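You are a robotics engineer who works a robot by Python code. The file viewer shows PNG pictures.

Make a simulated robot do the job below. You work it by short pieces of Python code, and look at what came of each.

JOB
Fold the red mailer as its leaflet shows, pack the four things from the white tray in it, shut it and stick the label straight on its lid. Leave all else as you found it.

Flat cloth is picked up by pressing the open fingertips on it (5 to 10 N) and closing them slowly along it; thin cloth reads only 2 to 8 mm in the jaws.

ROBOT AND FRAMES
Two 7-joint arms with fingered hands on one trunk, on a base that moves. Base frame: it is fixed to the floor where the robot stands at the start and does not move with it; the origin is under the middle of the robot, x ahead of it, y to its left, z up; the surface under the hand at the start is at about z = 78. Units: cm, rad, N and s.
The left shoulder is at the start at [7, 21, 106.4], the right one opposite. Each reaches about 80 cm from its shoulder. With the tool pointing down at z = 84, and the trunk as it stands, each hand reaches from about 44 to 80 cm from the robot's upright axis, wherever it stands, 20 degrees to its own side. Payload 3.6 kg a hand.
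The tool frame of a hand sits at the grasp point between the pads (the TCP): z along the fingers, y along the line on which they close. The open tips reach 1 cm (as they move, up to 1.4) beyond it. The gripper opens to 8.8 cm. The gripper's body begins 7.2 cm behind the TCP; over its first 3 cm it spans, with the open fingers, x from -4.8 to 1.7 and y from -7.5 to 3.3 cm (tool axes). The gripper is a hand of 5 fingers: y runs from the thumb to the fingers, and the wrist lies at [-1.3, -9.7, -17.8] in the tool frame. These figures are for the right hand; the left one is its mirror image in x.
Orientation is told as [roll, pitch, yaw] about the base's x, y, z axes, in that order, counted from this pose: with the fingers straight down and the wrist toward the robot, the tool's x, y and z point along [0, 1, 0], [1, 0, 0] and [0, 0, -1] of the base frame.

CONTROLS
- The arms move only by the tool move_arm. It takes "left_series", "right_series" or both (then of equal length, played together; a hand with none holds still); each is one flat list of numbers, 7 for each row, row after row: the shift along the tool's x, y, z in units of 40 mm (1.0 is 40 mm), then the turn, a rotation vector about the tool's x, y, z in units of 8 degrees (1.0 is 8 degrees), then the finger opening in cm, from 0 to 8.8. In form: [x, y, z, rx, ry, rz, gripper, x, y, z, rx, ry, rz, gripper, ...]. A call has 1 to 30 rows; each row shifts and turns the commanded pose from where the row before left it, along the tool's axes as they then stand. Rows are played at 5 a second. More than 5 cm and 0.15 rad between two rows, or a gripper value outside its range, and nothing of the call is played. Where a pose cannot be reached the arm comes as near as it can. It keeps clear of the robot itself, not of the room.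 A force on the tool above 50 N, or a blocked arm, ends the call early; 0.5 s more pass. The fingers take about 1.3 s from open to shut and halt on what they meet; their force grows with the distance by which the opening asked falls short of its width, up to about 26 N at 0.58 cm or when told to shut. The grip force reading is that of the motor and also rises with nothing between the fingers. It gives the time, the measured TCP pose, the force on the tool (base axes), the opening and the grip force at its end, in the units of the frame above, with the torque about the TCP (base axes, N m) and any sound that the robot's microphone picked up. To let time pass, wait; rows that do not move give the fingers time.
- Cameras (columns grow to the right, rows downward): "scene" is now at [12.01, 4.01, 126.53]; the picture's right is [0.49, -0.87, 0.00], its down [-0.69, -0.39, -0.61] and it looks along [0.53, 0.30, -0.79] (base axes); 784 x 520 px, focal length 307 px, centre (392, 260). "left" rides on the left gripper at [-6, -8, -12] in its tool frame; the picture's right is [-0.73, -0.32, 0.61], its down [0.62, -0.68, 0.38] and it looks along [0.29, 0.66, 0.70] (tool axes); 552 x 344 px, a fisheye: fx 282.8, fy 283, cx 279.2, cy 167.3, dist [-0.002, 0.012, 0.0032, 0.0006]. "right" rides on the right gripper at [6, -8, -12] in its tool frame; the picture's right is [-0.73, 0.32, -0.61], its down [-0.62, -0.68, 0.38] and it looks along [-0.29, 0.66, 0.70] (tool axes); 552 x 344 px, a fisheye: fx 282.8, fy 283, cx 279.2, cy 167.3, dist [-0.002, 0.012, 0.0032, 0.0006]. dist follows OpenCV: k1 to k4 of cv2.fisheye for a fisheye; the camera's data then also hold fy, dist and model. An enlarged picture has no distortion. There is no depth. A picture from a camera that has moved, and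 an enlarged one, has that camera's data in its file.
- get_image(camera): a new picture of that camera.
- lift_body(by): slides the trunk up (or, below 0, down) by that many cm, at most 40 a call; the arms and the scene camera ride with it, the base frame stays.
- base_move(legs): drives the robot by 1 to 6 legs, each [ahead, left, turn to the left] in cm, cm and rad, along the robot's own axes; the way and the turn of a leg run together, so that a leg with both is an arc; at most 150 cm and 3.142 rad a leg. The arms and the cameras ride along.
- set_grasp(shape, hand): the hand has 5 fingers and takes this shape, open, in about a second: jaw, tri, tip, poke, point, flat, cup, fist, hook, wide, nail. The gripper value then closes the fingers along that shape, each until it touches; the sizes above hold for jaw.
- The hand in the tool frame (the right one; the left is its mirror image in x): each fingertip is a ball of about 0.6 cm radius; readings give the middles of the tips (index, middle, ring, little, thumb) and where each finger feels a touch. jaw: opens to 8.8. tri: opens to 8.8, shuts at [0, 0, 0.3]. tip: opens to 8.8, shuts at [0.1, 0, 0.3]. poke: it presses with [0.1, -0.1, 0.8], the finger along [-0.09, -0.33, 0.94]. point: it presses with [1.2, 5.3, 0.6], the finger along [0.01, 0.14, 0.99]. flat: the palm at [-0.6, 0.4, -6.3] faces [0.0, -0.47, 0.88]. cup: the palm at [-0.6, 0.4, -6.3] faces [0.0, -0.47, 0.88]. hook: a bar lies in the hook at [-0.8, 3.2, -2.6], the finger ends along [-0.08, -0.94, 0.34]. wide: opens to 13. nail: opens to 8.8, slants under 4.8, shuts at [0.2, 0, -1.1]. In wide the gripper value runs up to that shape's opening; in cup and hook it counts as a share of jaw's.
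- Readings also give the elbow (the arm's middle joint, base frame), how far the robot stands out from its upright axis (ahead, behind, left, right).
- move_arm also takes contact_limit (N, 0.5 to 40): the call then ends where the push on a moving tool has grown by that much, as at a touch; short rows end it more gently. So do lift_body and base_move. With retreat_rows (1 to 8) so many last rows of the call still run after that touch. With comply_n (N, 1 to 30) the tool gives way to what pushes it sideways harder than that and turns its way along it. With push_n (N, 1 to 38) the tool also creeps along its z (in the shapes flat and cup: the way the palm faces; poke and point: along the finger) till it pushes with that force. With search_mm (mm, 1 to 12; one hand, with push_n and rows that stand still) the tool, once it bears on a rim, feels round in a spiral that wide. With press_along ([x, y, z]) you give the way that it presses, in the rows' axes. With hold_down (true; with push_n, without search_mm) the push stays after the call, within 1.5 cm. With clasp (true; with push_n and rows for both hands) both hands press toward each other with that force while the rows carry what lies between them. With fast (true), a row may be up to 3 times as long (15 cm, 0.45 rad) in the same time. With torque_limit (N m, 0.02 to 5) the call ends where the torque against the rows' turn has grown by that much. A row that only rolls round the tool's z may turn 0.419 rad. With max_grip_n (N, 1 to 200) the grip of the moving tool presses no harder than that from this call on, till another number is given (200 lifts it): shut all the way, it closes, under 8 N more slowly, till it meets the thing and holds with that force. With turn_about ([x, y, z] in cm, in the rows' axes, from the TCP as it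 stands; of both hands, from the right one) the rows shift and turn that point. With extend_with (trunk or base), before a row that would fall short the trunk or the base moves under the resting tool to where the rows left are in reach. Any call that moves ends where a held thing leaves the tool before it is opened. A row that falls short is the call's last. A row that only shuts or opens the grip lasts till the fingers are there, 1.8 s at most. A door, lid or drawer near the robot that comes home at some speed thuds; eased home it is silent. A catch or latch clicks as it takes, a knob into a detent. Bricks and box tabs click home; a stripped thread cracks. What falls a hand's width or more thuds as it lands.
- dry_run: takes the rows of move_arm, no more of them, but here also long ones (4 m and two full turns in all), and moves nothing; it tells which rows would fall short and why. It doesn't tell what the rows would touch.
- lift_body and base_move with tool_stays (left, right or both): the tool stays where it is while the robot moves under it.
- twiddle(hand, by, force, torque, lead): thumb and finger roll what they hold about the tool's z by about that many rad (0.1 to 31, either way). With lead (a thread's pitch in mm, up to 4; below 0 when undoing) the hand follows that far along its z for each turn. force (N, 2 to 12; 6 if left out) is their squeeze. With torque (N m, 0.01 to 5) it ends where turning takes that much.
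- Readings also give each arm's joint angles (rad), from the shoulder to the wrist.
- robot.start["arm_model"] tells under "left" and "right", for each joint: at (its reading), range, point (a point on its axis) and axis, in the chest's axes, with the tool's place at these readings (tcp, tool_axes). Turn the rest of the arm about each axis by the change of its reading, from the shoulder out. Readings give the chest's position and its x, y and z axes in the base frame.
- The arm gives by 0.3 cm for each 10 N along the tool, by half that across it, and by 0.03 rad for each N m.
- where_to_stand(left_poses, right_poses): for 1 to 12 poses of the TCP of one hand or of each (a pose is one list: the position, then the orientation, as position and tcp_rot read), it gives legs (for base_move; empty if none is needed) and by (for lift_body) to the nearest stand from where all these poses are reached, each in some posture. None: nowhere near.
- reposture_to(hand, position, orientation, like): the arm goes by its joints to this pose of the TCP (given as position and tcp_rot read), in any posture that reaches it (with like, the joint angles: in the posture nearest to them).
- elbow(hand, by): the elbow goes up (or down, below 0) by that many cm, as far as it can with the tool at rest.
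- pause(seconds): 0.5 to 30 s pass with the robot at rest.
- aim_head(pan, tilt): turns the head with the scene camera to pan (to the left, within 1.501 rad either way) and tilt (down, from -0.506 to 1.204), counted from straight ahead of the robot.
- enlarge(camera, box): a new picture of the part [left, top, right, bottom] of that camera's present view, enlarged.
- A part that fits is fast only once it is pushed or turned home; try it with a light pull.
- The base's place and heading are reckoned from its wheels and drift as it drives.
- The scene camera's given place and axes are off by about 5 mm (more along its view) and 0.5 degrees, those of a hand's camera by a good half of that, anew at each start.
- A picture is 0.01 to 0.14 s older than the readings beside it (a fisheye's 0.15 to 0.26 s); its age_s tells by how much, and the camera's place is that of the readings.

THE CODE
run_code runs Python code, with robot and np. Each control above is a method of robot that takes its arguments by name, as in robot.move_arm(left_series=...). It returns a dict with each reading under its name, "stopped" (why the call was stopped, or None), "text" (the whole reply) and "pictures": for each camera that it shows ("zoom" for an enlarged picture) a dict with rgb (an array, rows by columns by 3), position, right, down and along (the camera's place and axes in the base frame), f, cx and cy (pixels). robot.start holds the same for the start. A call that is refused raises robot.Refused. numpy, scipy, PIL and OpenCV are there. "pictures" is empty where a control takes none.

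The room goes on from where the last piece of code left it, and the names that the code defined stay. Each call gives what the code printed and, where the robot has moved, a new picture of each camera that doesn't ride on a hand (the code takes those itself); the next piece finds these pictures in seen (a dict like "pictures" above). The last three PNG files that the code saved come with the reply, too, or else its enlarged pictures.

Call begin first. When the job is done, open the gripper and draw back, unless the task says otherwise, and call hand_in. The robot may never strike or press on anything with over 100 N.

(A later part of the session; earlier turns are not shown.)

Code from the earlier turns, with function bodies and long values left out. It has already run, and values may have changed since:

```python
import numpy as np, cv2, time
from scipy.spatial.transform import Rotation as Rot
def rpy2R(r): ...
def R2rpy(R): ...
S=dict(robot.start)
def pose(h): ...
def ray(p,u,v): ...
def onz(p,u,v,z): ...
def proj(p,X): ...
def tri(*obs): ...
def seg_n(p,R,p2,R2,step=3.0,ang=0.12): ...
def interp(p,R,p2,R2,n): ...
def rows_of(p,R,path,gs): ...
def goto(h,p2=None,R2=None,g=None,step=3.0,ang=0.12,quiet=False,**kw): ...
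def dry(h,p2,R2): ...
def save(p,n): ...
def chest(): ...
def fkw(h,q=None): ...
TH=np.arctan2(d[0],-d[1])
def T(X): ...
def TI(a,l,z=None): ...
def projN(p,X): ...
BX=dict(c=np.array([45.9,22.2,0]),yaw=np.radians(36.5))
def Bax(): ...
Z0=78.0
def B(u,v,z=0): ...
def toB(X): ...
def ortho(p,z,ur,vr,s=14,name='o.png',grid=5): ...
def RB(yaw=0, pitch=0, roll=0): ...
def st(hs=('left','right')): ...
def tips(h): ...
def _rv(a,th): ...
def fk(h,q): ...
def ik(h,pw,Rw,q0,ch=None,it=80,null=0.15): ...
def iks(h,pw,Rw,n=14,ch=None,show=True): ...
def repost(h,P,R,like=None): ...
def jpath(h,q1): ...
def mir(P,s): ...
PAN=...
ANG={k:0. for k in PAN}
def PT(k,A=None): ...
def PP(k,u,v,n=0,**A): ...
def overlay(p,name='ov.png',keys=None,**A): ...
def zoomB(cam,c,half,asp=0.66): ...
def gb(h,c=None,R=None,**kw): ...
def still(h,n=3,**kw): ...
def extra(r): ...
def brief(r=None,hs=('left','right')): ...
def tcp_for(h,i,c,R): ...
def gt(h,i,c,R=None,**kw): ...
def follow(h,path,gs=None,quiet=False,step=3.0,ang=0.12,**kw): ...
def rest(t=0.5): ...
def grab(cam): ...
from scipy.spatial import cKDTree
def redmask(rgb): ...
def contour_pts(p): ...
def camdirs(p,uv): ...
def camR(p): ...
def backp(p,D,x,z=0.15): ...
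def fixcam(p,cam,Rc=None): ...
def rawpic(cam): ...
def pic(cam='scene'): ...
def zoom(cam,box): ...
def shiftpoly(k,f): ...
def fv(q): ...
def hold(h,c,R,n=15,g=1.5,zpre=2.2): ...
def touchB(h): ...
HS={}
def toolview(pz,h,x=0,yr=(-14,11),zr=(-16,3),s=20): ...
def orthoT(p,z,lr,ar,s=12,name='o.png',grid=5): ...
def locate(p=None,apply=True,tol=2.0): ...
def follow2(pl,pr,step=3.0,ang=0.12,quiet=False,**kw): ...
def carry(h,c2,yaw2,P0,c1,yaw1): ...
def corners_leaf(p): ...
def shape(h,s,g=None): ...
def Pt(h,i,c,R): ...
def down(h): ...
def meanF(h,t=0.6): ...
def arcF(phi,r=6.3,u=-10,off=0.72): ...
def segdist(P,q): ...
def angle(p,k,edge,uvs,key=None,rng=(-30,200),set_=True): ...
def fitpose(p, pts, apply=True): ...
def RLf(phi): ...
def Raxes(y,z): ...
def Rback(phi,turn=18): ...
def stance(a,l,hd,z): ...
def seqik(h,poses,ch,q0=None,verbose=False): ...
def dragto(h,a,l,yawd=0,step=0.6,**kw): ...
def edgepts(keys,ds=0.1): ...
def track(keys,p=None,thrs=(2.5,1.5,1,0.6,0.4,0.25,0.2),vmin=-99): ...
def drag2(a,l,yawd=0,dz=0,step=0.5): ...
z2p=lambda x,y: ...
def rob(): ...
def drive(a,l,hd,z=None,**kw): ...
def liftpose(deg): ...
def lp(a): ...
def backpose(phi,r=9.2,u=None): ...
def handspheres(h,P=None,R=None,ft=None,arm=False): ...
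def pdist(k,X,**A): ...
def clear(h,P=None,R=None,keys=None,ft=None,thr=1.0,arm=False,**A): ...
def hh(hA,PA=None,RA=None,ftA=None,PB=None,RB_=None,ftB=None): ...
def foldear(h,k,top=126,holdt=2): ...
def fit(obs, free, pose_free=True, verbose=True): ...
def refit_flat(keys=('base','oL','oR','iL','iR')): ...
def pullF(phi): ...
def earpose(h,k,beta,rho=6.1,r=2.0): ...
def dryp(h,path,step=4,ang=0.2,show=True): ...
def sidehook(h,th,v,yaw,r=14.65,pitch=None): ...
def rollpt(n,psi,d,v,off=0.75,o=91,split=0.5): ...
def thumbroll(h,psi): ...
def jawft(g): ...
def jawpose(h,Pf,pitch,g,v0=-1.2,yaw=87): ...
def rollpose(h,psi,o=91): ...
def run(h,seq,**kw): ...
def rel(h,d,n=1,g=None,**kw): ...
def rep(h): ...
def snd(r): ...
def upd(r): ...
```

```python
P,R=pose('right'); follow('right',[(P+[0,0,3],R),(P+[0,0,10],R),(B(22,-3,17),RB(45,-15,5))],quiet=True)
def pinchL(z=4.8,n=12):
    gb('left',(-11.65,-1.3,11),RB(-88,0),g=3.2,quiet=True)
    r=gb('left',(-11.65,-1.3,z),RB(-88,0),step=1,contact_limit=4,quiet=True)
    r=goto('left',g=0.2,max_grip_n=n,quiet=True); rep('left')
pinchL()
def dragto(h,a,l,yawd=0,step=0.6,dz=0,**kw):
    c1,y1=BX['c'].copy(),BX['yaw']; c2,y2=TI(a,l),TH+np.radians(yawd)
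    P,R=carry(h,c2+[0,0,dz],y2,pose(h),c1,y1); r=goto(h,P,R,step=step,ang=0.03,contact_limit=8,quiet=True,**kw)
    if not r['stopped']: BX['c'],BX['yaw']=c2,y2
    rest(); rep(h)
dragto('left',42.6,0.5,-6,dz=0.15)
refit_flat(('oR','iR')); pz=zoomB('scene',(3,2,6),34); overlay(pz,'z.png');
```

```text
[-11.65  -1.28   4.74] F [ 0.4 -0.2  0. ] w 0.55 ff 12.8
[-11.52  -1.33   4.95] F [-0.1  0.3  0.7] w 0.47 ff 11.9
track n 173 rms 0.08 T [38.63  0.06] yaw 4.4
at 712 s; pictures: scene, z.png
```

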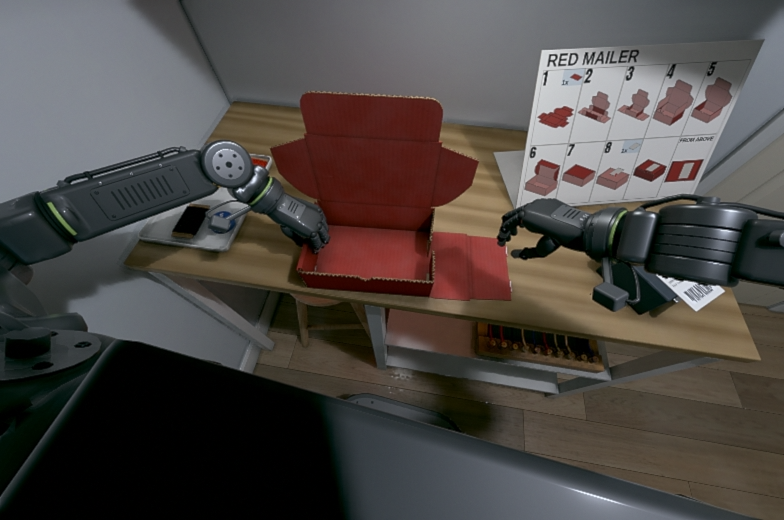

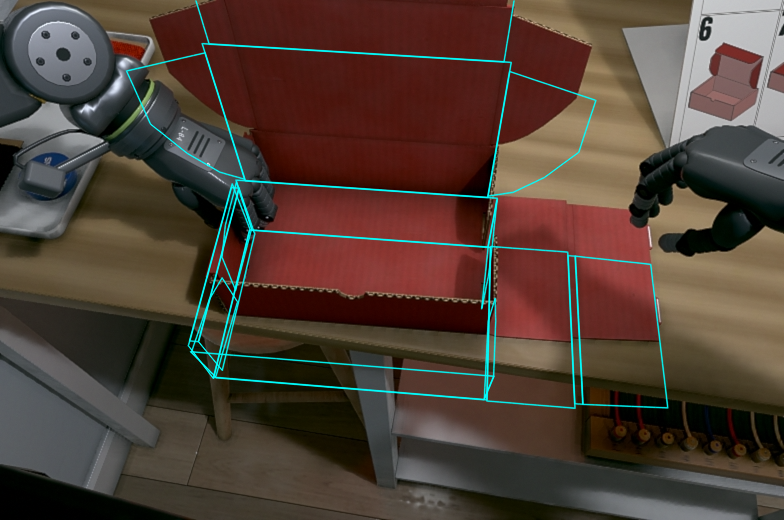

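```python
def obs_contour(p):
    uv=contour_pts(p); rgb=p['rgb'].astype(np.float32); m=redmask(p['rgb'])
    f=cv2.GaussianBlur(rgb,(0,0),0.8); mx=f.max(2); mn=f.min(2)
    robot_=((mx-mn)<14)&(mx<75)
    robot_=cv2.morphologyEx(robot_.astype(np.uint8),cv2.MORPH_OPEN,np.ones((5,5),np.uint8)); robot_=cv2.dilate(robot_,np.ones((7,7),np.uint8))
    return uv[robot_[uv[:,1].astype(int),uv[:,0].astype(int)]==0]
def edge_samples(keys,ds=0.25):
    L=[]
    for k in keys:
        Q=np.array(PAN[k][3]+PAN[k][3][:1],float)
        for a,b in zip(Q[:-1],Q[1:]):
            n=max(2,int(np.linalg.norm(b-a)/ds))
            for s in (np.arange(n)+.5)/n: q=a+(b-a)*s; L.append((k,q,(b-a)/np.linalg.norm(b-a)))
    return L
ES=edge_samples(list(PAN)); ESk=np.array([e[0] for e in ES]); ESq=np.array([[*e[1],0] for e in ES]); ESt=np.array([[*e[2],0] for e in ES])
def world_pts(dq=0):
    X=np.zeros((len(ES),3))
    for k in PAN:
        R,t=PT(k); m=ESk==k; X[m]=(ESq[m]+dq*ESt[m])@R.T+t
    return X@Bax().T+BX['c']+[0,0,Z0]
def sil(p,free=(),thrs=(25,15,10,6,4,3,2),pose_free=True,verbose=True,excl=()):
    O=obs_contour(p); Hh,Ww=p['rgb'].shape[:2]; free=list(free)
    for thr in thrs:
      for rep_ in range(2):
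        m=np.zeros((Hh,Ww),np.uint8)
        for k in PAN:
            P=np.array([B(*PP(k,u,v)) for u,v in PAN[k][3]]); P=np.vstack([P,P[:1]]); Q=np.vstack([np.linspace(P[i],P[i+1],4) for i in range(len(P)-1)])
            cv2.fillPoly(m,[np.round(np.clip(projN(p,Q)-.5,-3000,3000)).astype(np.int32)],1)
        m=cv2.morphologyEx(m,cv2.MORPH_CLOSE,np.ones((3,3),np.uint8)); dt=cv2.distanceTransform(m,cv2.DIST_L2,3)
        U=projN(p,world_pts()); ins=(U[:,0]>2)&(U[:,1]>2)&(U[:,0]<Ww-2)&(U[:,1]<Hh-2)&~np.isin(ESk,list(excl)); idx=np.where(ins)[0]; idx=idx[dt[U[idx,1].astype(int),U[idx,0].astype(int)]<2.1]
        Tn=projN(p,world_pts(0.1))-U; N=np.stack([-Tn[:,1],Tn[:,0]],1); N/=np.linalg.norm(N,axis=1,keepdims=True)+1e-9
        d,j=cKDTree(O).query(U[idx]); ok=d<thr; idx=idx[ok]; j=j[ok]
        b=((O[j]-U[idx])*N[idx]).sum(1); J=[]; c0,y0,A0=BX['c'].copy(),BX['yaw'],Bax().copy()
        for i in range(3+len(free)):
            if i<2: BX['c']=c0+A0[:,i]*0.05
            elif i==2: BX['yaw']=y0+np.radians(0.05)
            else: ANG[free[i-3]]+=0.05
            J.append(((projN(p,world_pts())-U)[idx]*N[idx]).sum(1)/0.05*(1 if (i>=3 or pose_free) else 0))
            BX['c'],BX['yaw']=c0.copy(),y0
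            if i>=3: ANG[free[i-3]]-=0.05
        J=np.array(J).T; w=1/np.sqrt(1+(b/(0.4*thr))**2); lam=np.r_[3,3,1.5,[0.8]*len(free)]*(1+thr/6)
        s=np.linalg.solve((J*w[:,None]**2).T@J+np.diag(lam**2),(J*w[:,None]**2).T@b)
        BX['c']=c0+A0@np.array([s[0],s[1],0]); BX['yaw']=y0+np.radians(s[2])
        for i,k in enumerate(free): ANG[k]+=s[3+i]
    if verbose: print('sil n',len(b),'rms %.1f'%b.std(),'T',T(BX['c'])[:2],'yaw %.1f'%np.degrees(BX['yaw']-TH),{k:round(float(ANG[k]),1) for k in free})
BX['c']=TI(44.8,0.6); BX['yaw']=TH+np.radians(3.5)
pz=zoomB('scene',(3,2,10),40); sil(pz,['K']); overlay(pz,'z.png');
```

```text
sil n 485 rms 0.7 T [44.78  0.54] yaw 4.2 {'K': 87.6}
at 712 s; pictures: z.png
```

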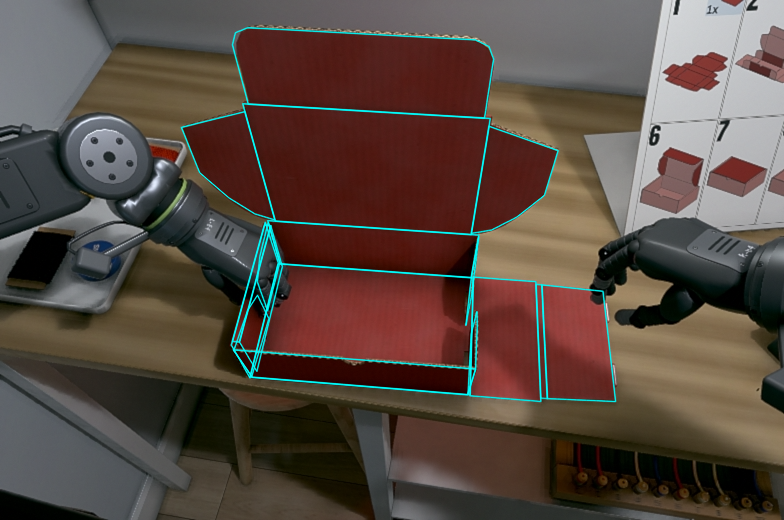

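```python
ANG['F']=87
RRp=RB(8,0,28); cp=PP('F',5.5,-7.7-5.0)
pth=[(B(*(cp+[3,0,8])),RRp),(B(*cp),RRp)]
piv=pose('left')[0]*[1,1,0]; Q=Rot.from_euler('z',np.radians(-10.5)).as_matrix()
end=(piv+Q@(B(*cp)-piv),Q@RRp)
if dryp('right',pth+[end]):
    goto('right',g=4,quiet=True); follow('right',pth[:1],quiet=True); r=follow('right',pth[1:],contact_limit=4,step=0.8)
    goto('right',g=0,max_grip_n=8,quiet=True); rep('right')
    r=goto('right',*end,step=0.4,contact_limit=6); BX['c']=piv+Q@(BX['c']-piv); BX['yaw']-=np.radians(10.5)
    goto('right',g=4,max_grip_n=200,quiet=True); P,R=pose('right'); follow('right',[(P+Bax()@np.array([2,0,7]),R),(B(22,0,16),RB(45,-15,5))],quiet=True); rest()
    pz=zoomB('scene',(3,2,10),40); sil(pz,['K']); overlay(pz,'z.png'); print(T(B(26.6,-7.1,0)))
```

```text
8 every row is in reach
    left_touch : [[-0.62, 0.52, 0.27], [0.91, 0.32, 0.18], [2.12, 0.2, 0.14], None, [0.13, -0.63, 0.31]]
R B [ 5.67 -8.11  5.22] yaw,pitch,roll [ 8.1 -0.1 27.8] F(B) [ 0.6  0.6 -1.1] w 3.89 q [ 1.3   0.49 -1.93  2.25  0.3  -1.02  2.02] elbowT [ 33. -45. 106.]
[ 5.7  -8.12  5.21] F [ 0.2 -1.3 -1.1] w 0.16 ff 4.9
    left_touch : [[-0.43, 0.22, 0.31], [0.98, 0.31, 0.19], [2.36, 0.36, -0.02], None, [0.06, -0.7, 0.3]]
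    right_touch : [[0.49, -0.08, 0.44], [-0.83, -0.13, 0.32], [-2.36, -0.39, 0.06], None, [-0.14, -0.58, 0.19]]
R B [  4.02 -10.8    5.2 ] yaw,pitch,roll [-2.3  0.2 27.8] F(B) [ 2.3 -0.2  1.8] w 0.01 q [ 1.17  0.38 -1.89  2.32  0.19 -1.35  2.18] elbowT [ 32. -42. 102.]
sil n 386 rms 0.7 T [43.8   0.48] yaw -0.9 {'K': 87.7}
[ 36.31 -26.01  78.  ]
at 727 s; pictures: scene, z.png
```

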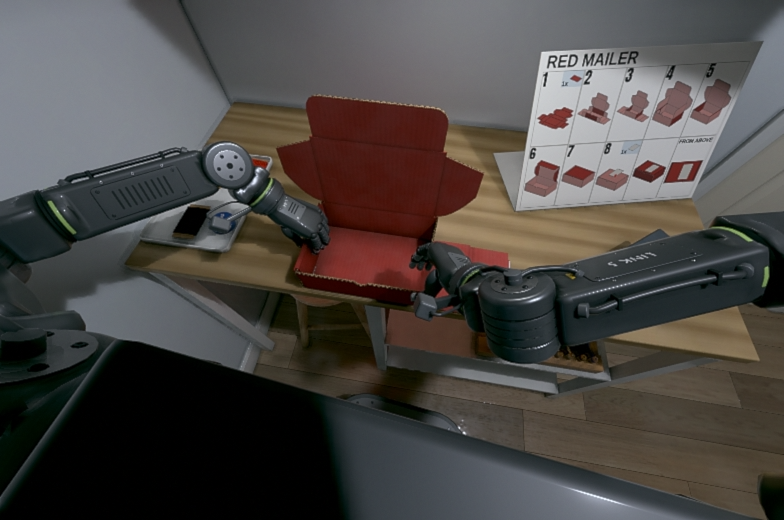

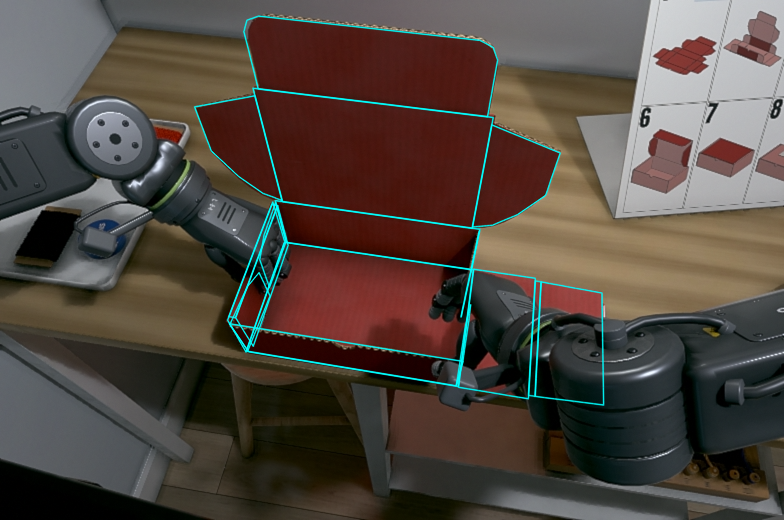

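```python
st()
rel('left',(0,0,0),3,g=3.2,max_grip_n=200); goto('left',pose('left')[0]+[0,0,7],quiet=True); gb('left',(-21,-2,17),RB(-55,-12),quiet=True)
P,R=pose('right'); gb('right',(16,2,19),RB(30,-5,15)); 
def after_drive(a,l,hd,z=None):
    x,y,h=S['robot x, y, heading']; dh=TH+np.radians(hd)-h; Q=Rot.from_euler('z',dh).as_matrix(); dz=0 if z is None else z-S['chest position'][2]
    for hnd in('left','right'):
        P,R=pose(hnd); P2=TI(a,l)+Q@(P-[x,y,0])+[0,0,dz]; el=TI(a,l)+Q@(np.array(S[hnd+'_elbow'])-[x,y,0])+[0,0,dz]
        print(hnd,toB(P2),clear(hnd,P2,Q@R,thr=2),'elbow',np.round(T(el)),'wristT',np.round(T(P2+Q@R@[0,-9.7,-17.8])))
after_drive(-4,-13,8)
```

```text
L B [-11.6   -1.38   4.88] yaw,pitch,roll [-93.2  -0.1  -0.2] F(B) [ 0.5 -0.1 -0.3] w 0.44 q [ 0.68  1.27 -0.99  1.96  1.83 -1.05 -1.11] elbowT [ 21.  39. 107.]
R B [ 9.34 -8.43 12.7 ] yaw,pitch,roll [ 8.3 -3.6 25.1] F(B) [-0.   0.2  1. ] w 3.94 q [ 1.51  0.53 -1.92  2.51  0.4  -1.27  2.15] elbowT [ 33. -46. 112.]
R B [15.95  2.14 18.83] yaw,pitch,roll [29.9 -4.6 15. ] F(B) [ 0.4 -0.2  0.1] w 3.94 q [ 1.98  0.74 -2.08  2.2   1.1  -0.59  1.24] elbowT [ 28. -52. 123.]
left [-25.67 -16.02  16.83] {} elbow [ -8.  38. 121.] wristT [ 18.  35. 110.]
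right [ 9.39 -3.35 18.83] {} elbow [ 31. -48. 123.] wristT [ 35. -20. 113.]
at 734 s; pictures: scene
```

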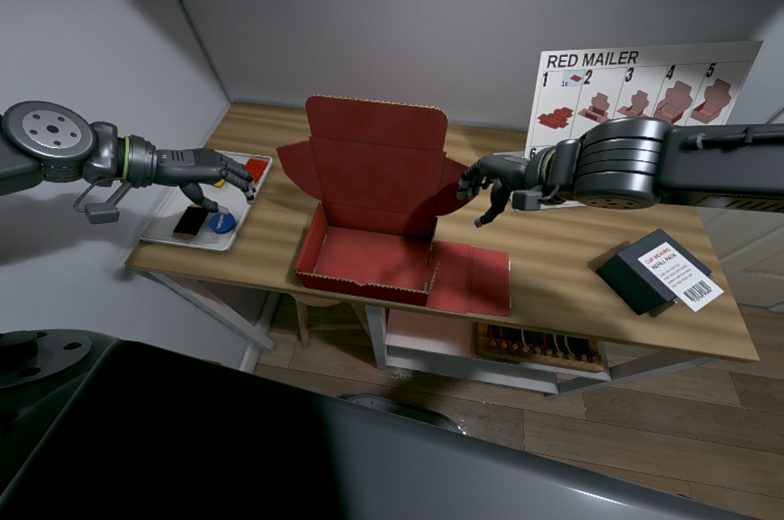

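```python
cur=dict(BX); BX['c']=TI(42.4,0.5); BX['yaw']=TH+np.radians(-5)
old=S['right_fingertips']; S['right_fingertips']=HS[('nail',4.5)]
plan=[(0,-6.2,35),(10,-5.9,45),(20,-5,64),(30,-3.5,75),(60,-1.5,77),(90,-1.5,77)]
PRs=[sidehook('right',*q) for q in plan]; S['right_fingertips']=old
PRs+=[rollpose('right',p)[0] for p in (24,90,150,178)]
PLs=[(B(-3.5,0,1.3),RB(-30,-8,-8)),(B(-3.5,0,11),RB(-30,-8,-8)),(B(-11.6,-1.3,5),RB(-88,0))]
for stn in [(-4,-13,8,114),(-4,-9,0,114),(-6,-9,0,114),(-4,-9,0,120),(-7,-9,4,114),(-7,-11,8,116)]:
    ch=stance(*stn); print(stn,np.round(seqik('right',PRs,ch,[-0.62,0.25,0.68,2.05,1.44,-0.96,-1.08]),2),np.round(seqik('right',PRs,ch,S['right_joint angles']),2),np.round(seqik('left',PLs,ch),2))
seqik('right',PRs,stance(-6,-9,0,114),[-0.62,0.25,0.68,2.05,1.44,-0.96,-1.08],True)
seqik('right',PRs,stance(-6,-9,0,114),S['right_joint angles'],True)
BX.update(cur)
```

```text
(-4, -13, 8, 114) [  0.     0.19 -40.89] [  0.     0.19 -47.97] [ 0.    0.24 34.68]
(-4, -9, 0, 114) [  0.     0.28 -39.06] [  0.     0.05 -38.27] [ 0.    0.34 37.68]
(-6, -9, 0, 114) [  0.     0.33 -39.34] [  0.     0.05 -38.38] [ 0.    0.31 36.99]
(-4, -9, 0, 120) [  0.     0.38 -37.09] [  0.     0.04 -38.04] [ 0.    0.42 36.96]
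(-7, -9, 4, 114) [  0.     0.32 -39.34] [  0.     0.06 -39.6 ] [ 0.    0.27 36.2 ]
(-7, -11, 8, 116) [  0.     0.33 -39.49] [  0.    0.  -38.8] [ 0.    0.23 34.4 ]
   [-0.3   0.31 -0.07  2.17  0.64 -0.79 -0.39] 0.0 0.35 [ -5. -39.  85.]
   [-0.2   0.53 -0.15  2.18  0.83 -0.82 -0.37] 0.0 0.33 [ -2. -45.  87.]
   [ 0.05  0.79 -0.34  2.09  1.29 -0.82 -0.6 ] 0.0 0.43 [  5. -51.  92.]
   [ 0.29  0.85 -0.5   2.    1.52 -0.9  -0.74] 0.0 0.51 [  9. -52.  94.]
   [ 0.76  0.81 -0.86  1.99  1.41 -1.   -0.39] 0.0 0.41 [ 18. -51.  99.]
   [ 1.14  0.62 -1.21  1.91  1.32 -1.04 -0.08] 0.0 0.37 [ 25. -46. 104.]
   [ 0.91  0.81 -1.08  1.9   1.73 -0.81 -0.69] 0.0 0.61 [ 20. -51. 101.]
   [ 0.82  0.68 -1.1   1.79  1.66 -0.74 -0.75] 0.0 0.68 [ 20. -47.  98.]
   [ 1.01  0.61 -1.32  1.75  1.42 -0.89 -0.46] 0.0 0.53 [ 24. -46. 100.]
   [ 1.07  0.61 -1.39  1.74  1.4  -0.93 -0.42] 0.0 0.49 [ 25. -45. 102.]
   [ 0.72  1.14 -1.55  2.17 -0.44 -0.6   1.54] 0.0 0.35 [ 11. -57. 102.]
   [ 0.81  1.19 -1.53  2.18 -0.18 -0.4   1.28] 0.0 0.33 [ 11. -58. 104.]
   [ 1.41  1.15 -2.06  2.09  0.27 -0.03  0.91] 0.0 0.43 [ 15. -57. 110.]
   [ 1.73  1.01 -2.34  2.    0.11  0.18  1.15] 0.0 0.23 [ 19. -55. 115.]
   [ 2.02  0.72 -2.46  1.99 -0.22  0.14  1.8 ] 0.0 0.11 [ 24. -49. 122.]
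   [ 2.16  0.32 -2.51  1.91 -0.06  0.11  1.98] 0.0 0.05 [ 27. -38. 129.]
   [ 1.73  0.79 -2.12  1.9  -0.41  0.32  1.78] 0.0 0.45 [ 24. -50. 116.]
   [ 1.5   0.69 -2.    1.79 -0.48  0.26  1.75] 0.0 0.57 [ 26. -48. 111.]
   [ 1.79  0.41 -2.38  1.75 -0.54  0.19  2.07] 0.0 0.18 [ 29. -40. 118.]
   [ 1.84  0.34 -2.46  1.74 -0.56  0.2   2.14] 0.0 0.11 [ 30. -39. 120.]
at 734 s; pictures: none, as the robot has not moved
```

```python
after_drive(-4.5,-9.5,1,118)
drive(-4.5,-9.5,1,118); upd(robot.aim_head(pan=0.12,tilt=0.98))
shape('right','point'); rest()
pz=zoomB('scene',(3,2,10),40); sil(pz,['K'])
pinchL(z=5.2,n=5)
Rp=RB(85,-22)
pth=[Pt('right',0,(22,10,10),Rp),Pt('right',0,(17,10,2.4),Rp),Pt('right',0,(11.2,9.6,2.4),Rp)]
print([clear('right',*q,thr=0.8) for q in pth]); dryp('right',pth+[Pt('right',0,(12,5,2.4),Rp)]); st()
```

```text
left [-25.02 -11.95  20.52] {} elbow [ -2.  41. 124.] wristT [ 24.  36. 114.]
right [11.32 -3.65 22.52] {} elbow [ 26. -49. 126.] wristT [ 34. -21. 117.]
robot [ -4.54  -9.34   1.3  117.98]
sil n 516 rms 0.7 T [43.89  0.54] yaw -0.7 {'K': 87.8}
[-11.49  -1.41   5.38] F [ 0.7 -0.5  0.8] w 0.55 ff 4.7
[{}, {}, {}]
14 every row is in reach
L B [-11.49  -1.41   5.38] yaw,pitch,roll [-87.9   0.1   0.3] F(B) [ 0.7 -0.5  0.8] w 0.55 q [ 0.8   0.92 -1.02  1.6   1.7  -1.16 -1.13] elbowT [ 17.  35. 105.]
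R B [11.53 -3.77 22.63] yaw,pitch,roll [36.1 -5.  15. ] F(B) [-0.1  0.4 -0.4] w 8.05 q [ 1.97  0.74 -2.07  2.2   1.08 -0.6   1.25] elbowT [ 26. -49. 126.]
at 746 s; pictures: scene, 861_zoom.png
```

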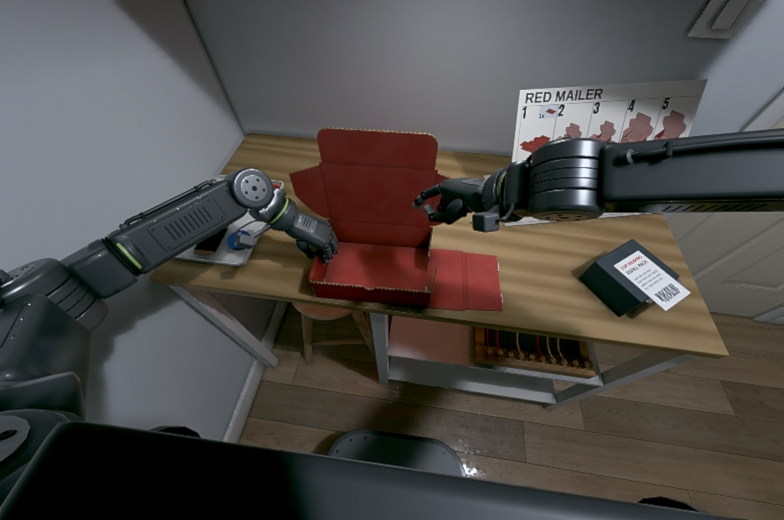

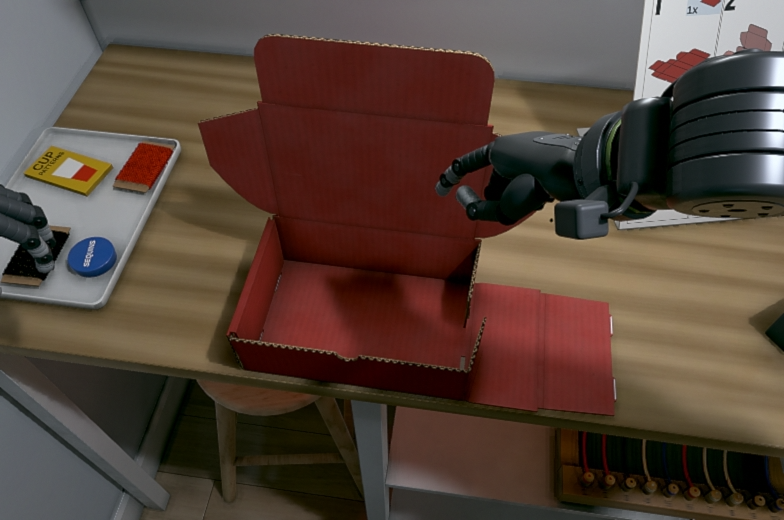

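```python
follow('right',[Pt('right',0,(22,1,13),RB(70,-20))]+pth[:2],quiet=True,contact_limit=4)
r=follow('right',pth[2:],contact_limit=3,quiet=True)
Rq=Rot.from_euler('z',np.radians(-5)).as_matrix()@Rp
r=follow2([pose('left'),(pose('left')[0]+Bax()@np.array([0,-0.6,0]),pose('left')[1])],[Pt('right',0,(11.2,8.5,2.4),Rp),Pt('right',0,(11.8,6.0,2.4),Rq)],step=0.4,contact_limit=5)
P,R=pose('right'); follow('right',[(P+Bax()@np.array([1,1.5,0]),R),(P+Bax()@np.array([7,1.5,1]),R),(P+Bax()@np.array([10,-3,9]),R)],quiet=True); rest()
BX['c']=TI(42.3,0.4); BX['yaw']=TH+np.radians(-5)
pz=zoomB('scene',(3,2,10),40); sil(pz,['K']); overlay(pz,'z.png'); print(T(B(26.6,-7.1,0)))
pz=zoomB('scene',(8,-2,4),14); overlay(pz,'z1.png');
```

```text
left_touch : [[-0.45, 0.3, 0.34], [0.78, 0.09, 0.4], None, None, [0.0, -0.68, 0.3]]
L B [-11.52  -1.88   5.41] yaw,pitch,roll [-88.    0.1   0.3] F(B) [0.4 1.6 1.8] w 0.31 q [ 0.81  0.93 -1.04  1.63  1.71 -1.14 -1.13] elbowT [ 17.  35. 105.]
R B [16.53  6.37  0.37] yaw,pitch,roll [ 80. -22.   0.] F(B) [ 0.4 -0.2  0.9] w 8.05 q [ 0.95  0.62 -1.41  1.2   2.32 -0.69 -1.51] elbowT [ 25. -45. 103.]
sil n 84 rms 0.9 T [43.27 -0.34] yaw -3.6 {'K': 86.0}
[ 34.52 -26.45  78.  ]
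at 772 s; pictures: scene, z.png, z1.png
```

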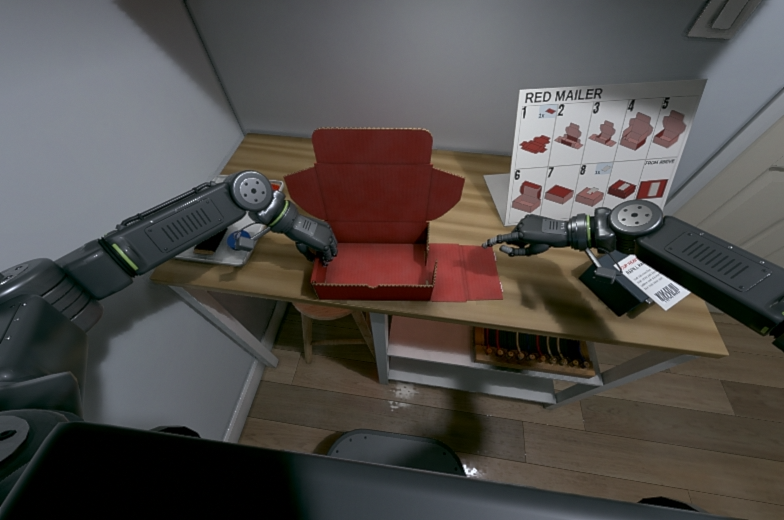

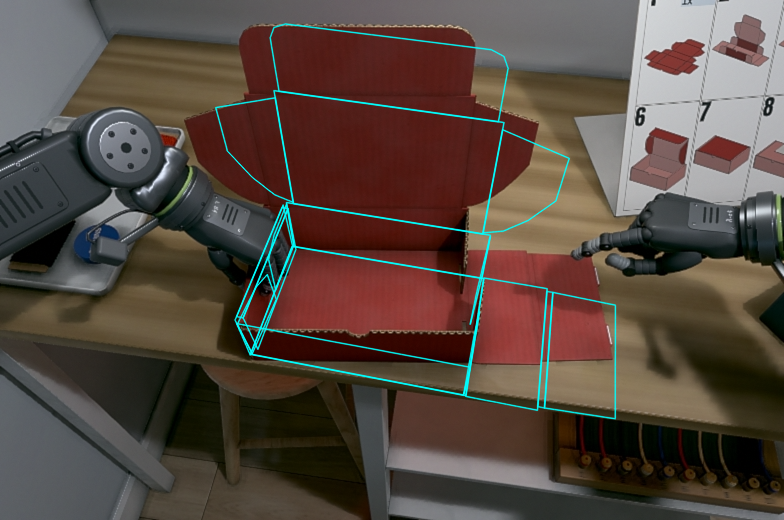

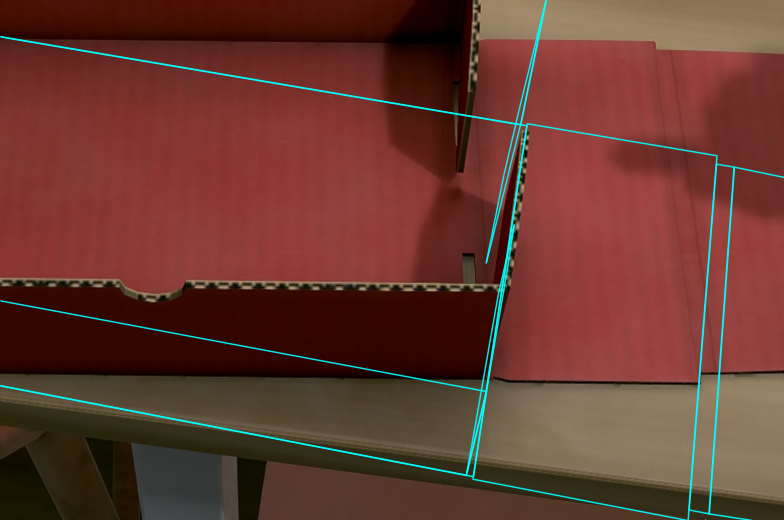

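```python
BX['c']=TI(44.8,1.0); BX['yaw']=TH+np.radians(7); ANG['K']=87.5
rel('left',(0,0,0),3,g=3.4,max_grip_n=200); goto('left',pose('left')[0]+[0,0,7],quiet=True); gb('left',(-21,-2,17),RB(-55,-12),quiet=True); rest()
pz=zoomB('scene',(3,2,10),40); sil(pz,['K']); overlay(pz,'z.png'); print(T(B(26.6,-7.1,0)))
```

```text
sil n 586 rms 0.8 T [44.92  0.82] yaw 7.2 {'K': 87.5}
[ 41.22 -26.46  78.  ]
at 778 s; pictures: scene, z.png
```

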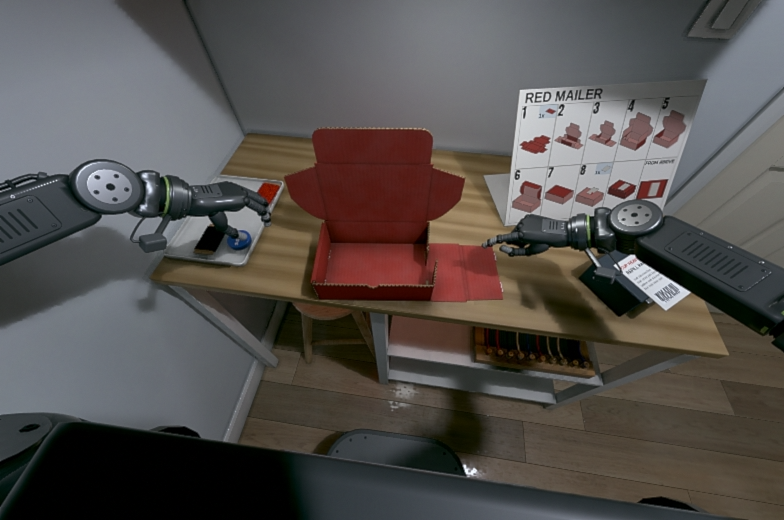

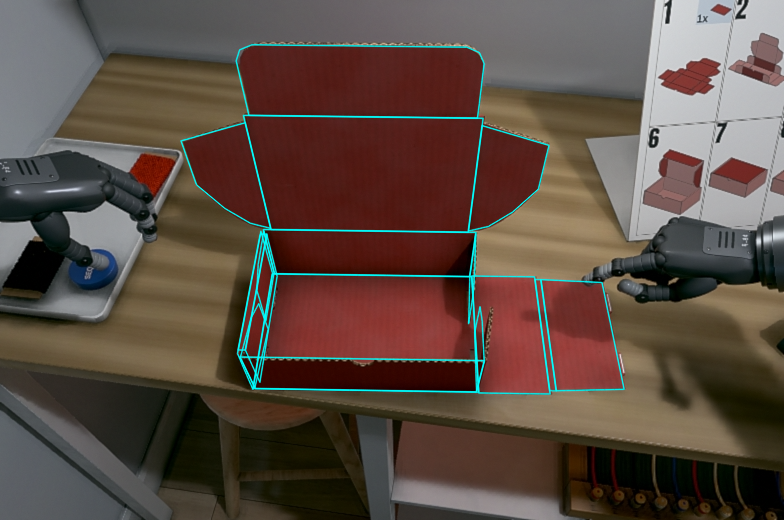

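```python
Rp=RB(82,-22)
pth=[Pt('right',0,(22,10,6),Rp),Pt('right',0,(17,10,2.2),Rp),Pt('right',0,(10.6,9.4,2.2),Rp)]
print([clear('right',*q,thr=0.8) for q in pth])
if dryp('right',pth):
    r=follow('right',pth,contact_limit=3,quiet=True)
    r=gt('right',0,(11.2,5.4,2.2),RB(77,-22),step=0.4,contact_limit=4); rest()
    BX['c']=B(0,-1.9,0)-[0,0,Z0]; BX['yaw']-=np.radians(5.5)
    pz=zoomB('scene',(3,2,10),40); sil(pz,['K']); overlay(pz,'z.png'); print(T(B(26.6,-7.1,0)),tips('right')[0])
```

```text
[{}, {}, {'f0:K': 0.5, 'f0:eKR': 0.5}]
8 right hand would fall short: row 4, 6 (row 4: joint 6 at its end (1 is at the shoulder); short by 1.9 cm and 0.017 rad; the last pose is in reach with the trunk moved by -5.0 cm; with extend_with the robot looks for a place from which the rows are in reach)
at 778 s; pictures: scene
```

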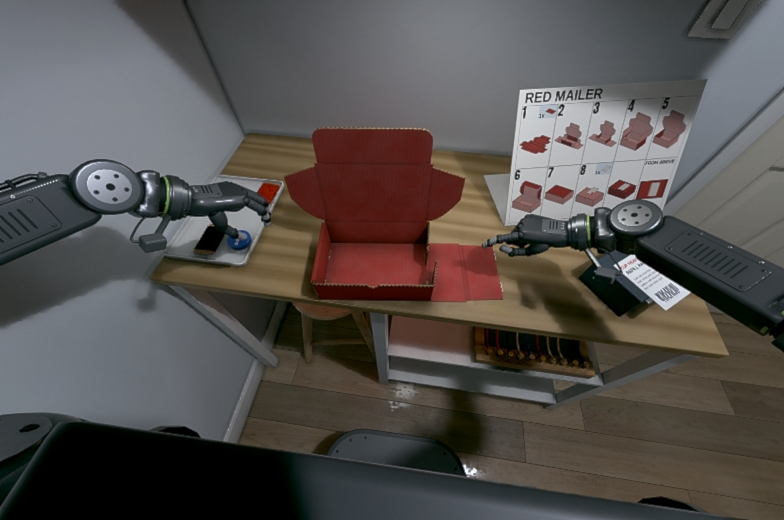

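```python
r=upd(robot.lift_body(by=-4,tool_stays='both')); extra(r)
Rp=RB(76,-22)
pth=[Pt('right',0,(22,10,6),Rp),Pt('right',0,(17,10.2,2.2),Rp),Pt('right',0,(10.6,9.8,2.2),Rp)]
print([clear('right',*q,thr=0.8) for q in pth])
if dryp('right',pth):
    r=follow('right',pth,contact_limit=3); print(tips('right')[0])
    r=gt('right',0,(11.2,5.6,2.2),RB(73,-22),step=0.4,contact_limit=4); rest()
    BX['c']=B(0,-1.9,0)-[0,0,Z0]; BX['yaw']-=np.radians(5.5)
    pz=zoomB('scene',(3,2,10),40); sil(pz,['K']); overlay(pz,'z.png'); print(T(B(26.6,-7.1,0)),tips('right')[0])
```

```text
[{}, {}, {}]
8 every row is in reach
R B [15.46  9.63  0.02] yaw,pitch,roll [ 75.6 -21.9   0.2] F(B) [-0.1 -0.2  0.3] w 8.05 q [ 1.08  0.37 -1.35  0.78  2.34 -0.95 -1.56] elbowT [ 30. -38. 101.]
[10.55  9.64  2.1 ]
R B [16.19  5.35  0.02] yaw,pitch,roll [ 73.4 -22.   -0.2] F(B) [-0.9  1.2  0.7] w 8.05 q [ 1.05  0.58 -1.42  1.16  2.32 -0.74 -1.44] elbowT [ 27. -44. 101.]
sil n 544 rms 0.7 T [43.12  1.09] yaw 0.0 {'K': 87.7}
[ 36.04 -25.51  78.  ] [10.74  8.8   2.05]
at 794 s; pictures: scene, z.png
```

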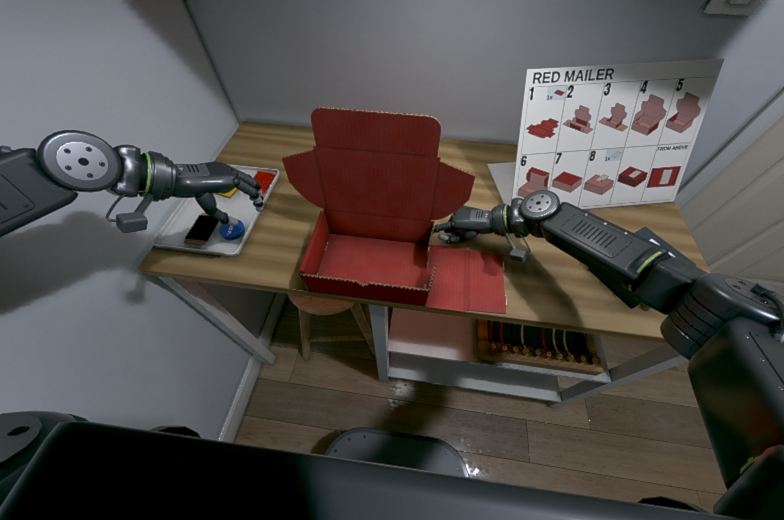

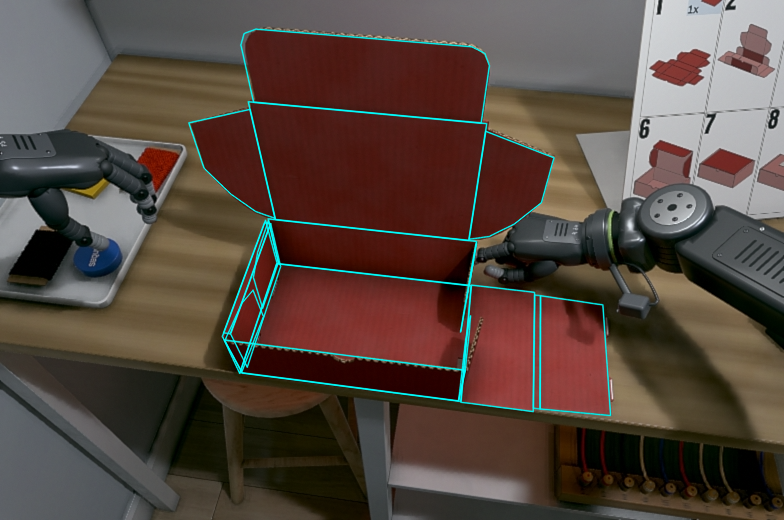

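```python
t=tips('right')[0]
r=gt('right',0,(t[0]+0.3,t[1]-1.85,2.2),RB(76,-22),step=0.4,contact_limit=4,quiet=True)
P,R=pose('right'); follow('right',[(P+Bax()@np.array([0.5,1.2,0]),R),(P+Bax()@np.array([7,1.2,1]),R),(P+Bax()@np.array([10,-3,8]),R)],quiet=True); rest()
BX['c']=B(0,-1.05,0)-[0,0,Z0]; BX['yaw']-=np.radians(4.2)
pz=zoomB('scene',(3,2,10),40); sil(pz,['K']); print(T(B(26.6,-7.1,0)))
goto('left',g=1.2,quiet=True); RHl=RB(-32,-8,-8)
print(clear('left',B(-3,0,1.3),RHl,keys=[k for k in PAN if k!='base'],thr=1.5))
gb('left',(-10,-2,16),RB(-35,-10,-8),quiet=True); gb('left',(-3,0,11),RHl,quiet=True)
hold('left',(-3,0),RHl,16,g=1.2,zpre=2.6)
ANG.update(eFR=80); YF=[60,72]
seq=[earpose('right','eFR',b) for b in (55,70,80,90,100,110,120,127)]
P,R=seq[0]; follow('right',[(P+Bax()@np.array([3,0,6]),R)],quiet=True)
r=follow('right',seq,contact_limit=5); print(meanF('right',3))
P,R=earpose('right','eFR',75); follow('right',[earpose('right','eFR',b) for b in (110,92,75)]+[(P+Bax()@np.array([4,0,7]),R)],quiet=True); rest()
ANG.update(eFR=92); pz=zoomB('scene',(8,-2,4),16); overlay(pz,'z1.png');
```

```text
sil n 582 rms 0.7 T [42.11  1.38] yaw -4.1 {'K': 87.5}
[ 33.11 -24.64  78.  ]
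{'f0:table': 1.4, 'tip0:table': 0.5, 'f1:table': 1.3, 'tip1:table': 0.4, 'f2:table': 1.3, 'tip2:table': 0.4, 'tip3:table': 1.3, 'th:table': 1.4, 'tip4:table': 0.3}
   STOP: stopped in row 8 (left hand): the force on the tool changed by as much as was asked; the commanded pose now lies on the row's line, as far along as th
L B [-2.92 -0.04  1.53] yaw,pitch,roll [-31.8  -7.7  -7.8] F(B) [-0.3 -0.3  0.6] w 1.08 q [ 0.63  0.95 -1.04  1.99  0.87 -0.73  0.36] elbowT [15. 35. 99.]
    left_mean force : [-4.3, 1.66, 13.91]
    left_still pressing with : 16
    left_touch : [None, None, None, None, [0.38, -1.52, 0.89]]
    right_mean force : [0.14, -0.09, -0.01]
L B [-2.88 -0.05  1.5 ] yaw,pitch,roll [-31.8  -8.   -8. ] F(B) [-4.4 -3.7 15.4] w 1.15 q [ 0.63  0.94 -1.04  1.98  0.88 -0.73  0.36] elbowT [14. 35. 99.]
    left_still pressing with : 16
    left_touch : [None, None, None, None, [0.34, -1.38, 0.95]]
    right_touch : [[1.61, 5.7, 0.35], None, None, None, None]
R B [13.74 -2.99  0.52] yaw,pitch,roll [ 71.6 -18.2  -0.1] F(B) [ 0.6 -0.  -0.7] w 0.0 q [ 1.06  0.86 -1.69  1.98  0.86 -0.3   0.21] elbowT [ 22. -51. 103.]
[0.53 0.41 0.22]
at 820 s; pictures: scene, z1.png
```

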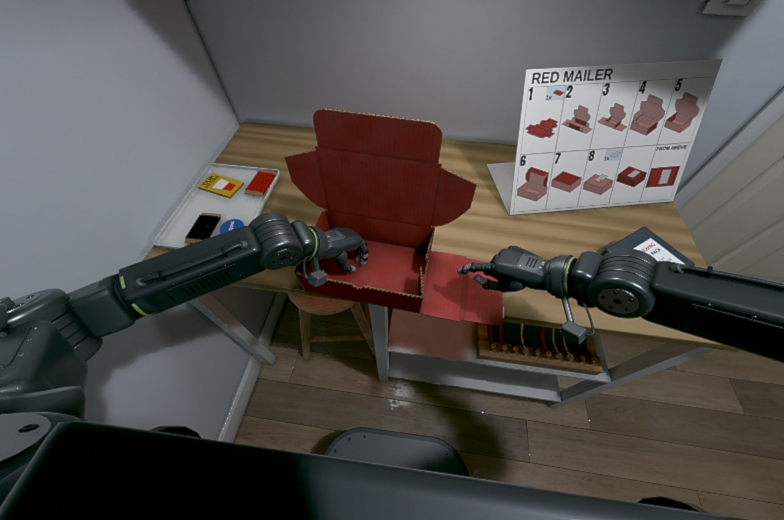

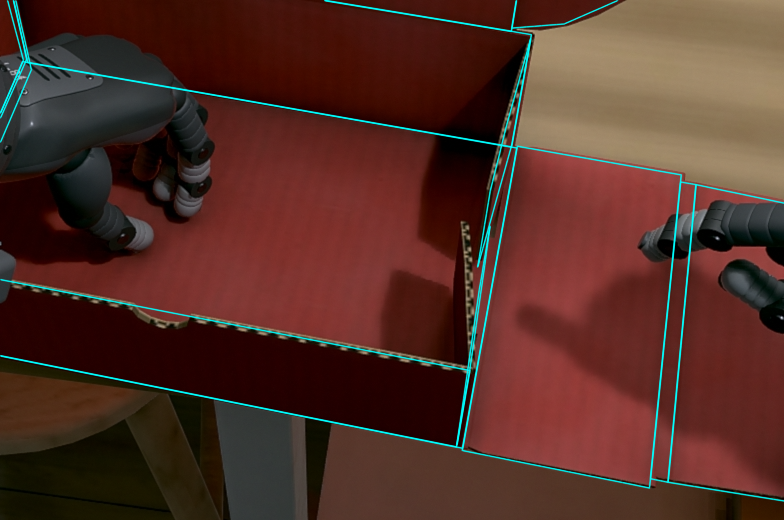

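```python
ANG.update(eFR=100)
gb('right',(27,-6,11),RB(50,-22),quiet=True)
shape('right','nail',4.6); rest()
pz=zoomB('scene',(3,2,10),40); sil(pz,['K']); print(T(B(26.6,-7.1,0)))
P,R=sidehook('right',0,-6.1,35,r=14.55); P=P+[0,0,-0.25]; pre=P+Bax()@np.array([0.5,-3,0])
plan1=[(2,-6.05,35),(5,-6.0,36),(10,-5.9,42),(15,-5.6,52),(20,-5,64),(25,-4.3,70),(30,-3.5,75)]
plan2=[(a,np.interp(a,[30,60],[-3.5,-1.5]),77) for a in np.arange(35,91,5)]
path=[(pre+[0,0,5],R),(pre,R),(P,R)]
ok=dryp('right',path+[sidehook('right',*q) for q in plan1[::2]+plan2[1::3]+plan2[-1:]]); st(('right',))
if ok:
    follow('right',path[:1],quiet=True); r=follow('right',path[1:2],contact_limit=3,quiet=True)
    r=follow('right',path[2:3],contact_limit=2.5,step=0.4); print(tips('right')[4]); rest()
    overlay(zoomB('right',(25,-6,0),6),'z.png',keys=['iR','oR'])
```

```text
sil n 498 rms 0.6 T [42.06  1.28] yaw -3.9 {'K': 87.4}
[ 33.17 -24.77  78.  ]
15 every row is in reach
R B [27.   -6.06 11.07] yaw,pitch,roll [ 50.1 -21.9   0. ] F(B) [ 0.6 -0.7  0.2] w 4.46 q [ 1.02  1.47 -1.54  2.46  0.45 -0.36  0.79] elbowT [  8. -60. 111.]
    left_still pressing with : 16
    left_touch : [None, None, None, None, [0.38, -1.43, 0.93]]
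    right_touch : [None, None, None, None, [-0.26, -3.67, -2.6]]
R B [24.89 -3.56 -0.83] yaw,pitch,roll [ 35.  -25.    0.1] F(B) [1.1 0.1 0.7] w 4.46 q [ 0.62  1.15 -1.48  2.2  -0.47 -0.62  1.52] elbowT [ 13. -57. 102.]
[26.71 -6.15 -1.18]
at 831 s; pictures: scene, z.png
```

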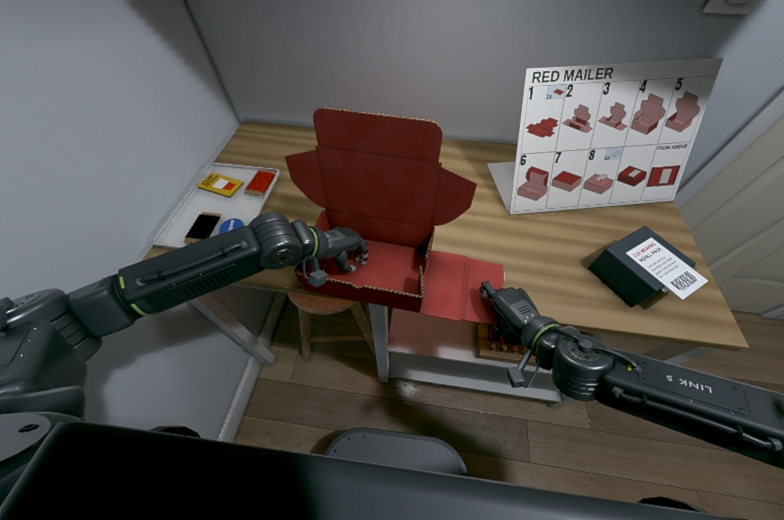

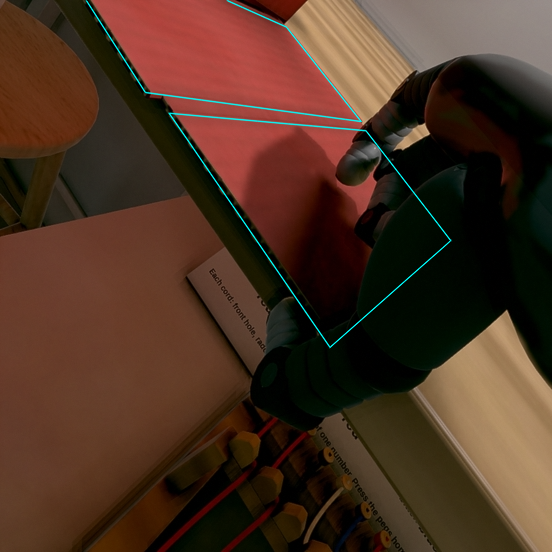

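```python
rest(); st()
r=follow('right',[sidehook('right',*q,r=14.5) for q in plan1],contact_limit=5,step=1); print(touchB('right'),meanF('right'))
overlay(zoomB('scene',(12,0,4),24),'z.png',oR=30);
```

```text
L B [-2.98 -0.06  1.56] yaw,pitch,roll [-32.1  -8.1  -8. ] F(B) [-3.  -1.8 17. ] w 1.07 q [ 0.63  0.94 -1.04  1.98  0.88 -0.73  0.36] elbowT [15. 35. 98.]
R B [24.9  -3.58 -0.82] yaw,pitch,roll [ 35. -25.   0.] F(B) [-0.6 -1.1  0.7] w 4.54 q [ 0.62  1.15 -1.48  2.2  -0.47 -0.62  1.52] elbowT [ 13. -57. 102.]
    left_still pressing with : 16
    left_touch : [None, None, None, None, [0.37, -1.41, 0.99]]
    right_touch : [None, None, None, None, [0.12, -2.44, -1.43]]
R B [22.07 -2.61  6.76] yaw,pitch,roll [ 74.6 -22.    0.2] F(B) [ 0.9 -0.5 -1. ] w 4.54 q [ 1.75  1.03 -2.38  2.07  0.26  0.14  0.99] elbowT [ 21. -55. 115.]
[None, None, None, None, array([24.74, -3.46,  7.17])] [ 0.52 -0.26 -0.4 ]
at 836 s; pictures: scene, z.png
```

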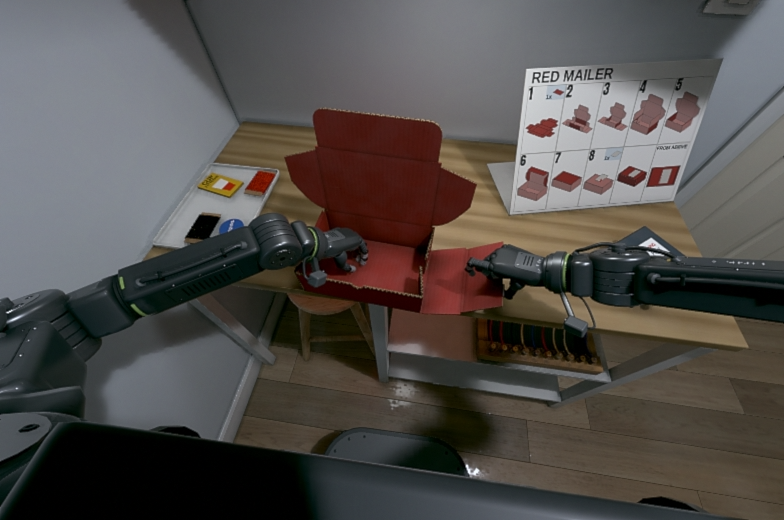

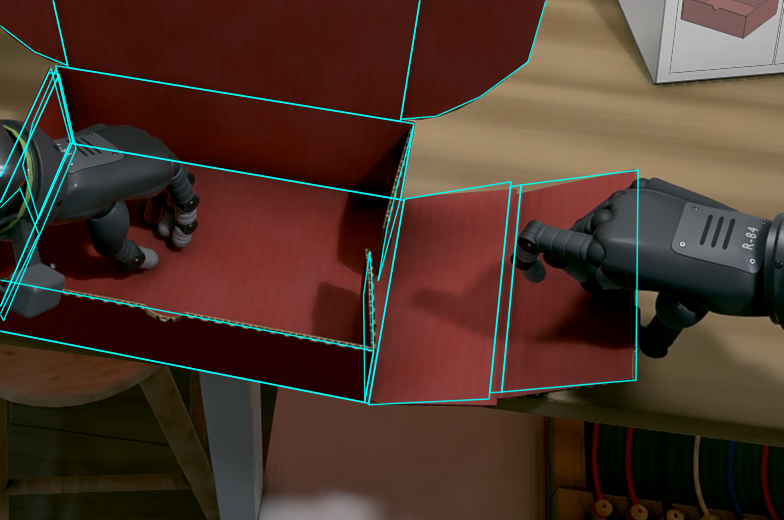

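```python
full=[sidehook('right',*q,r=14.2) for q in plan2]
ok=dryp('right',full[1::2]+[thumbroll('right',x) for x in (25,55)]); print(hh('right',*thumbroll('right',55)))
if ok:
    r=follow('right',full,contact_limit=5,step=1.5); print(touchB('right'),meanF('right',2))
    overlay(zoomB('scene',(10,0,7),24),'z0.png',oR=90)
    if not r['stopped']:
        r=follow('right',[thumbroll('right',x) for x in np.arange(5,56,5)],contact_limit=6,step=1.5); print(touchB('right'),meanF('right',1))
        overlay(zoomB('scene',(10,-2,7),16),'z.png',oR=91,sR=27,iR=28,keys=['oR','sR','iR'])
```

```text
8 every row is in reach
(4.3, 'f0', 'palm')
    left_still pressing with : 16
    left_touch : [None, None, None, None, [0.38, -1.39, 0.91]]
    right_touch : [None, None, None, None, [0.11, -2.34, -1.08]]
R B [ 9.58 -0.82 13.46] yaw,pitch,roll [77.2 -4.9  0. ] F(B) [ 0.  -0.2 -0.4] w 4.48 q [ 2.2   0.29 -2.54  1.98  0.55  0.06  1.4 ] elbowT [ 28. -37. 129.]
[None, None, None, None, array([11.92, -1.46, 14.34])] [ 0.72  0.07 -0.27]
    left_still pressing with : 16
    left_touch : [None, None, None, None, [0.41, -1.41, 0.87]]
    right_touch : [None, None, None, None, [-0.29, -2.6, -0.43]]
R B [ 4.14 -0.81 11.52] yaw,pitch,roll [77.2 -4.9 -0.1] F(B) [0.8 0.9 2.3] w 4.61 q [ 2.1   0.15 -2.47  1.86  0.59  0.    1.43] elbowT [ 30. -33. 128.]
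[None, None, None, None, array([ 6.77, -1.11, 11.73])] [1.   0.58 1.36]
at 849 s; pictures: scene, z0.png, z.png
```

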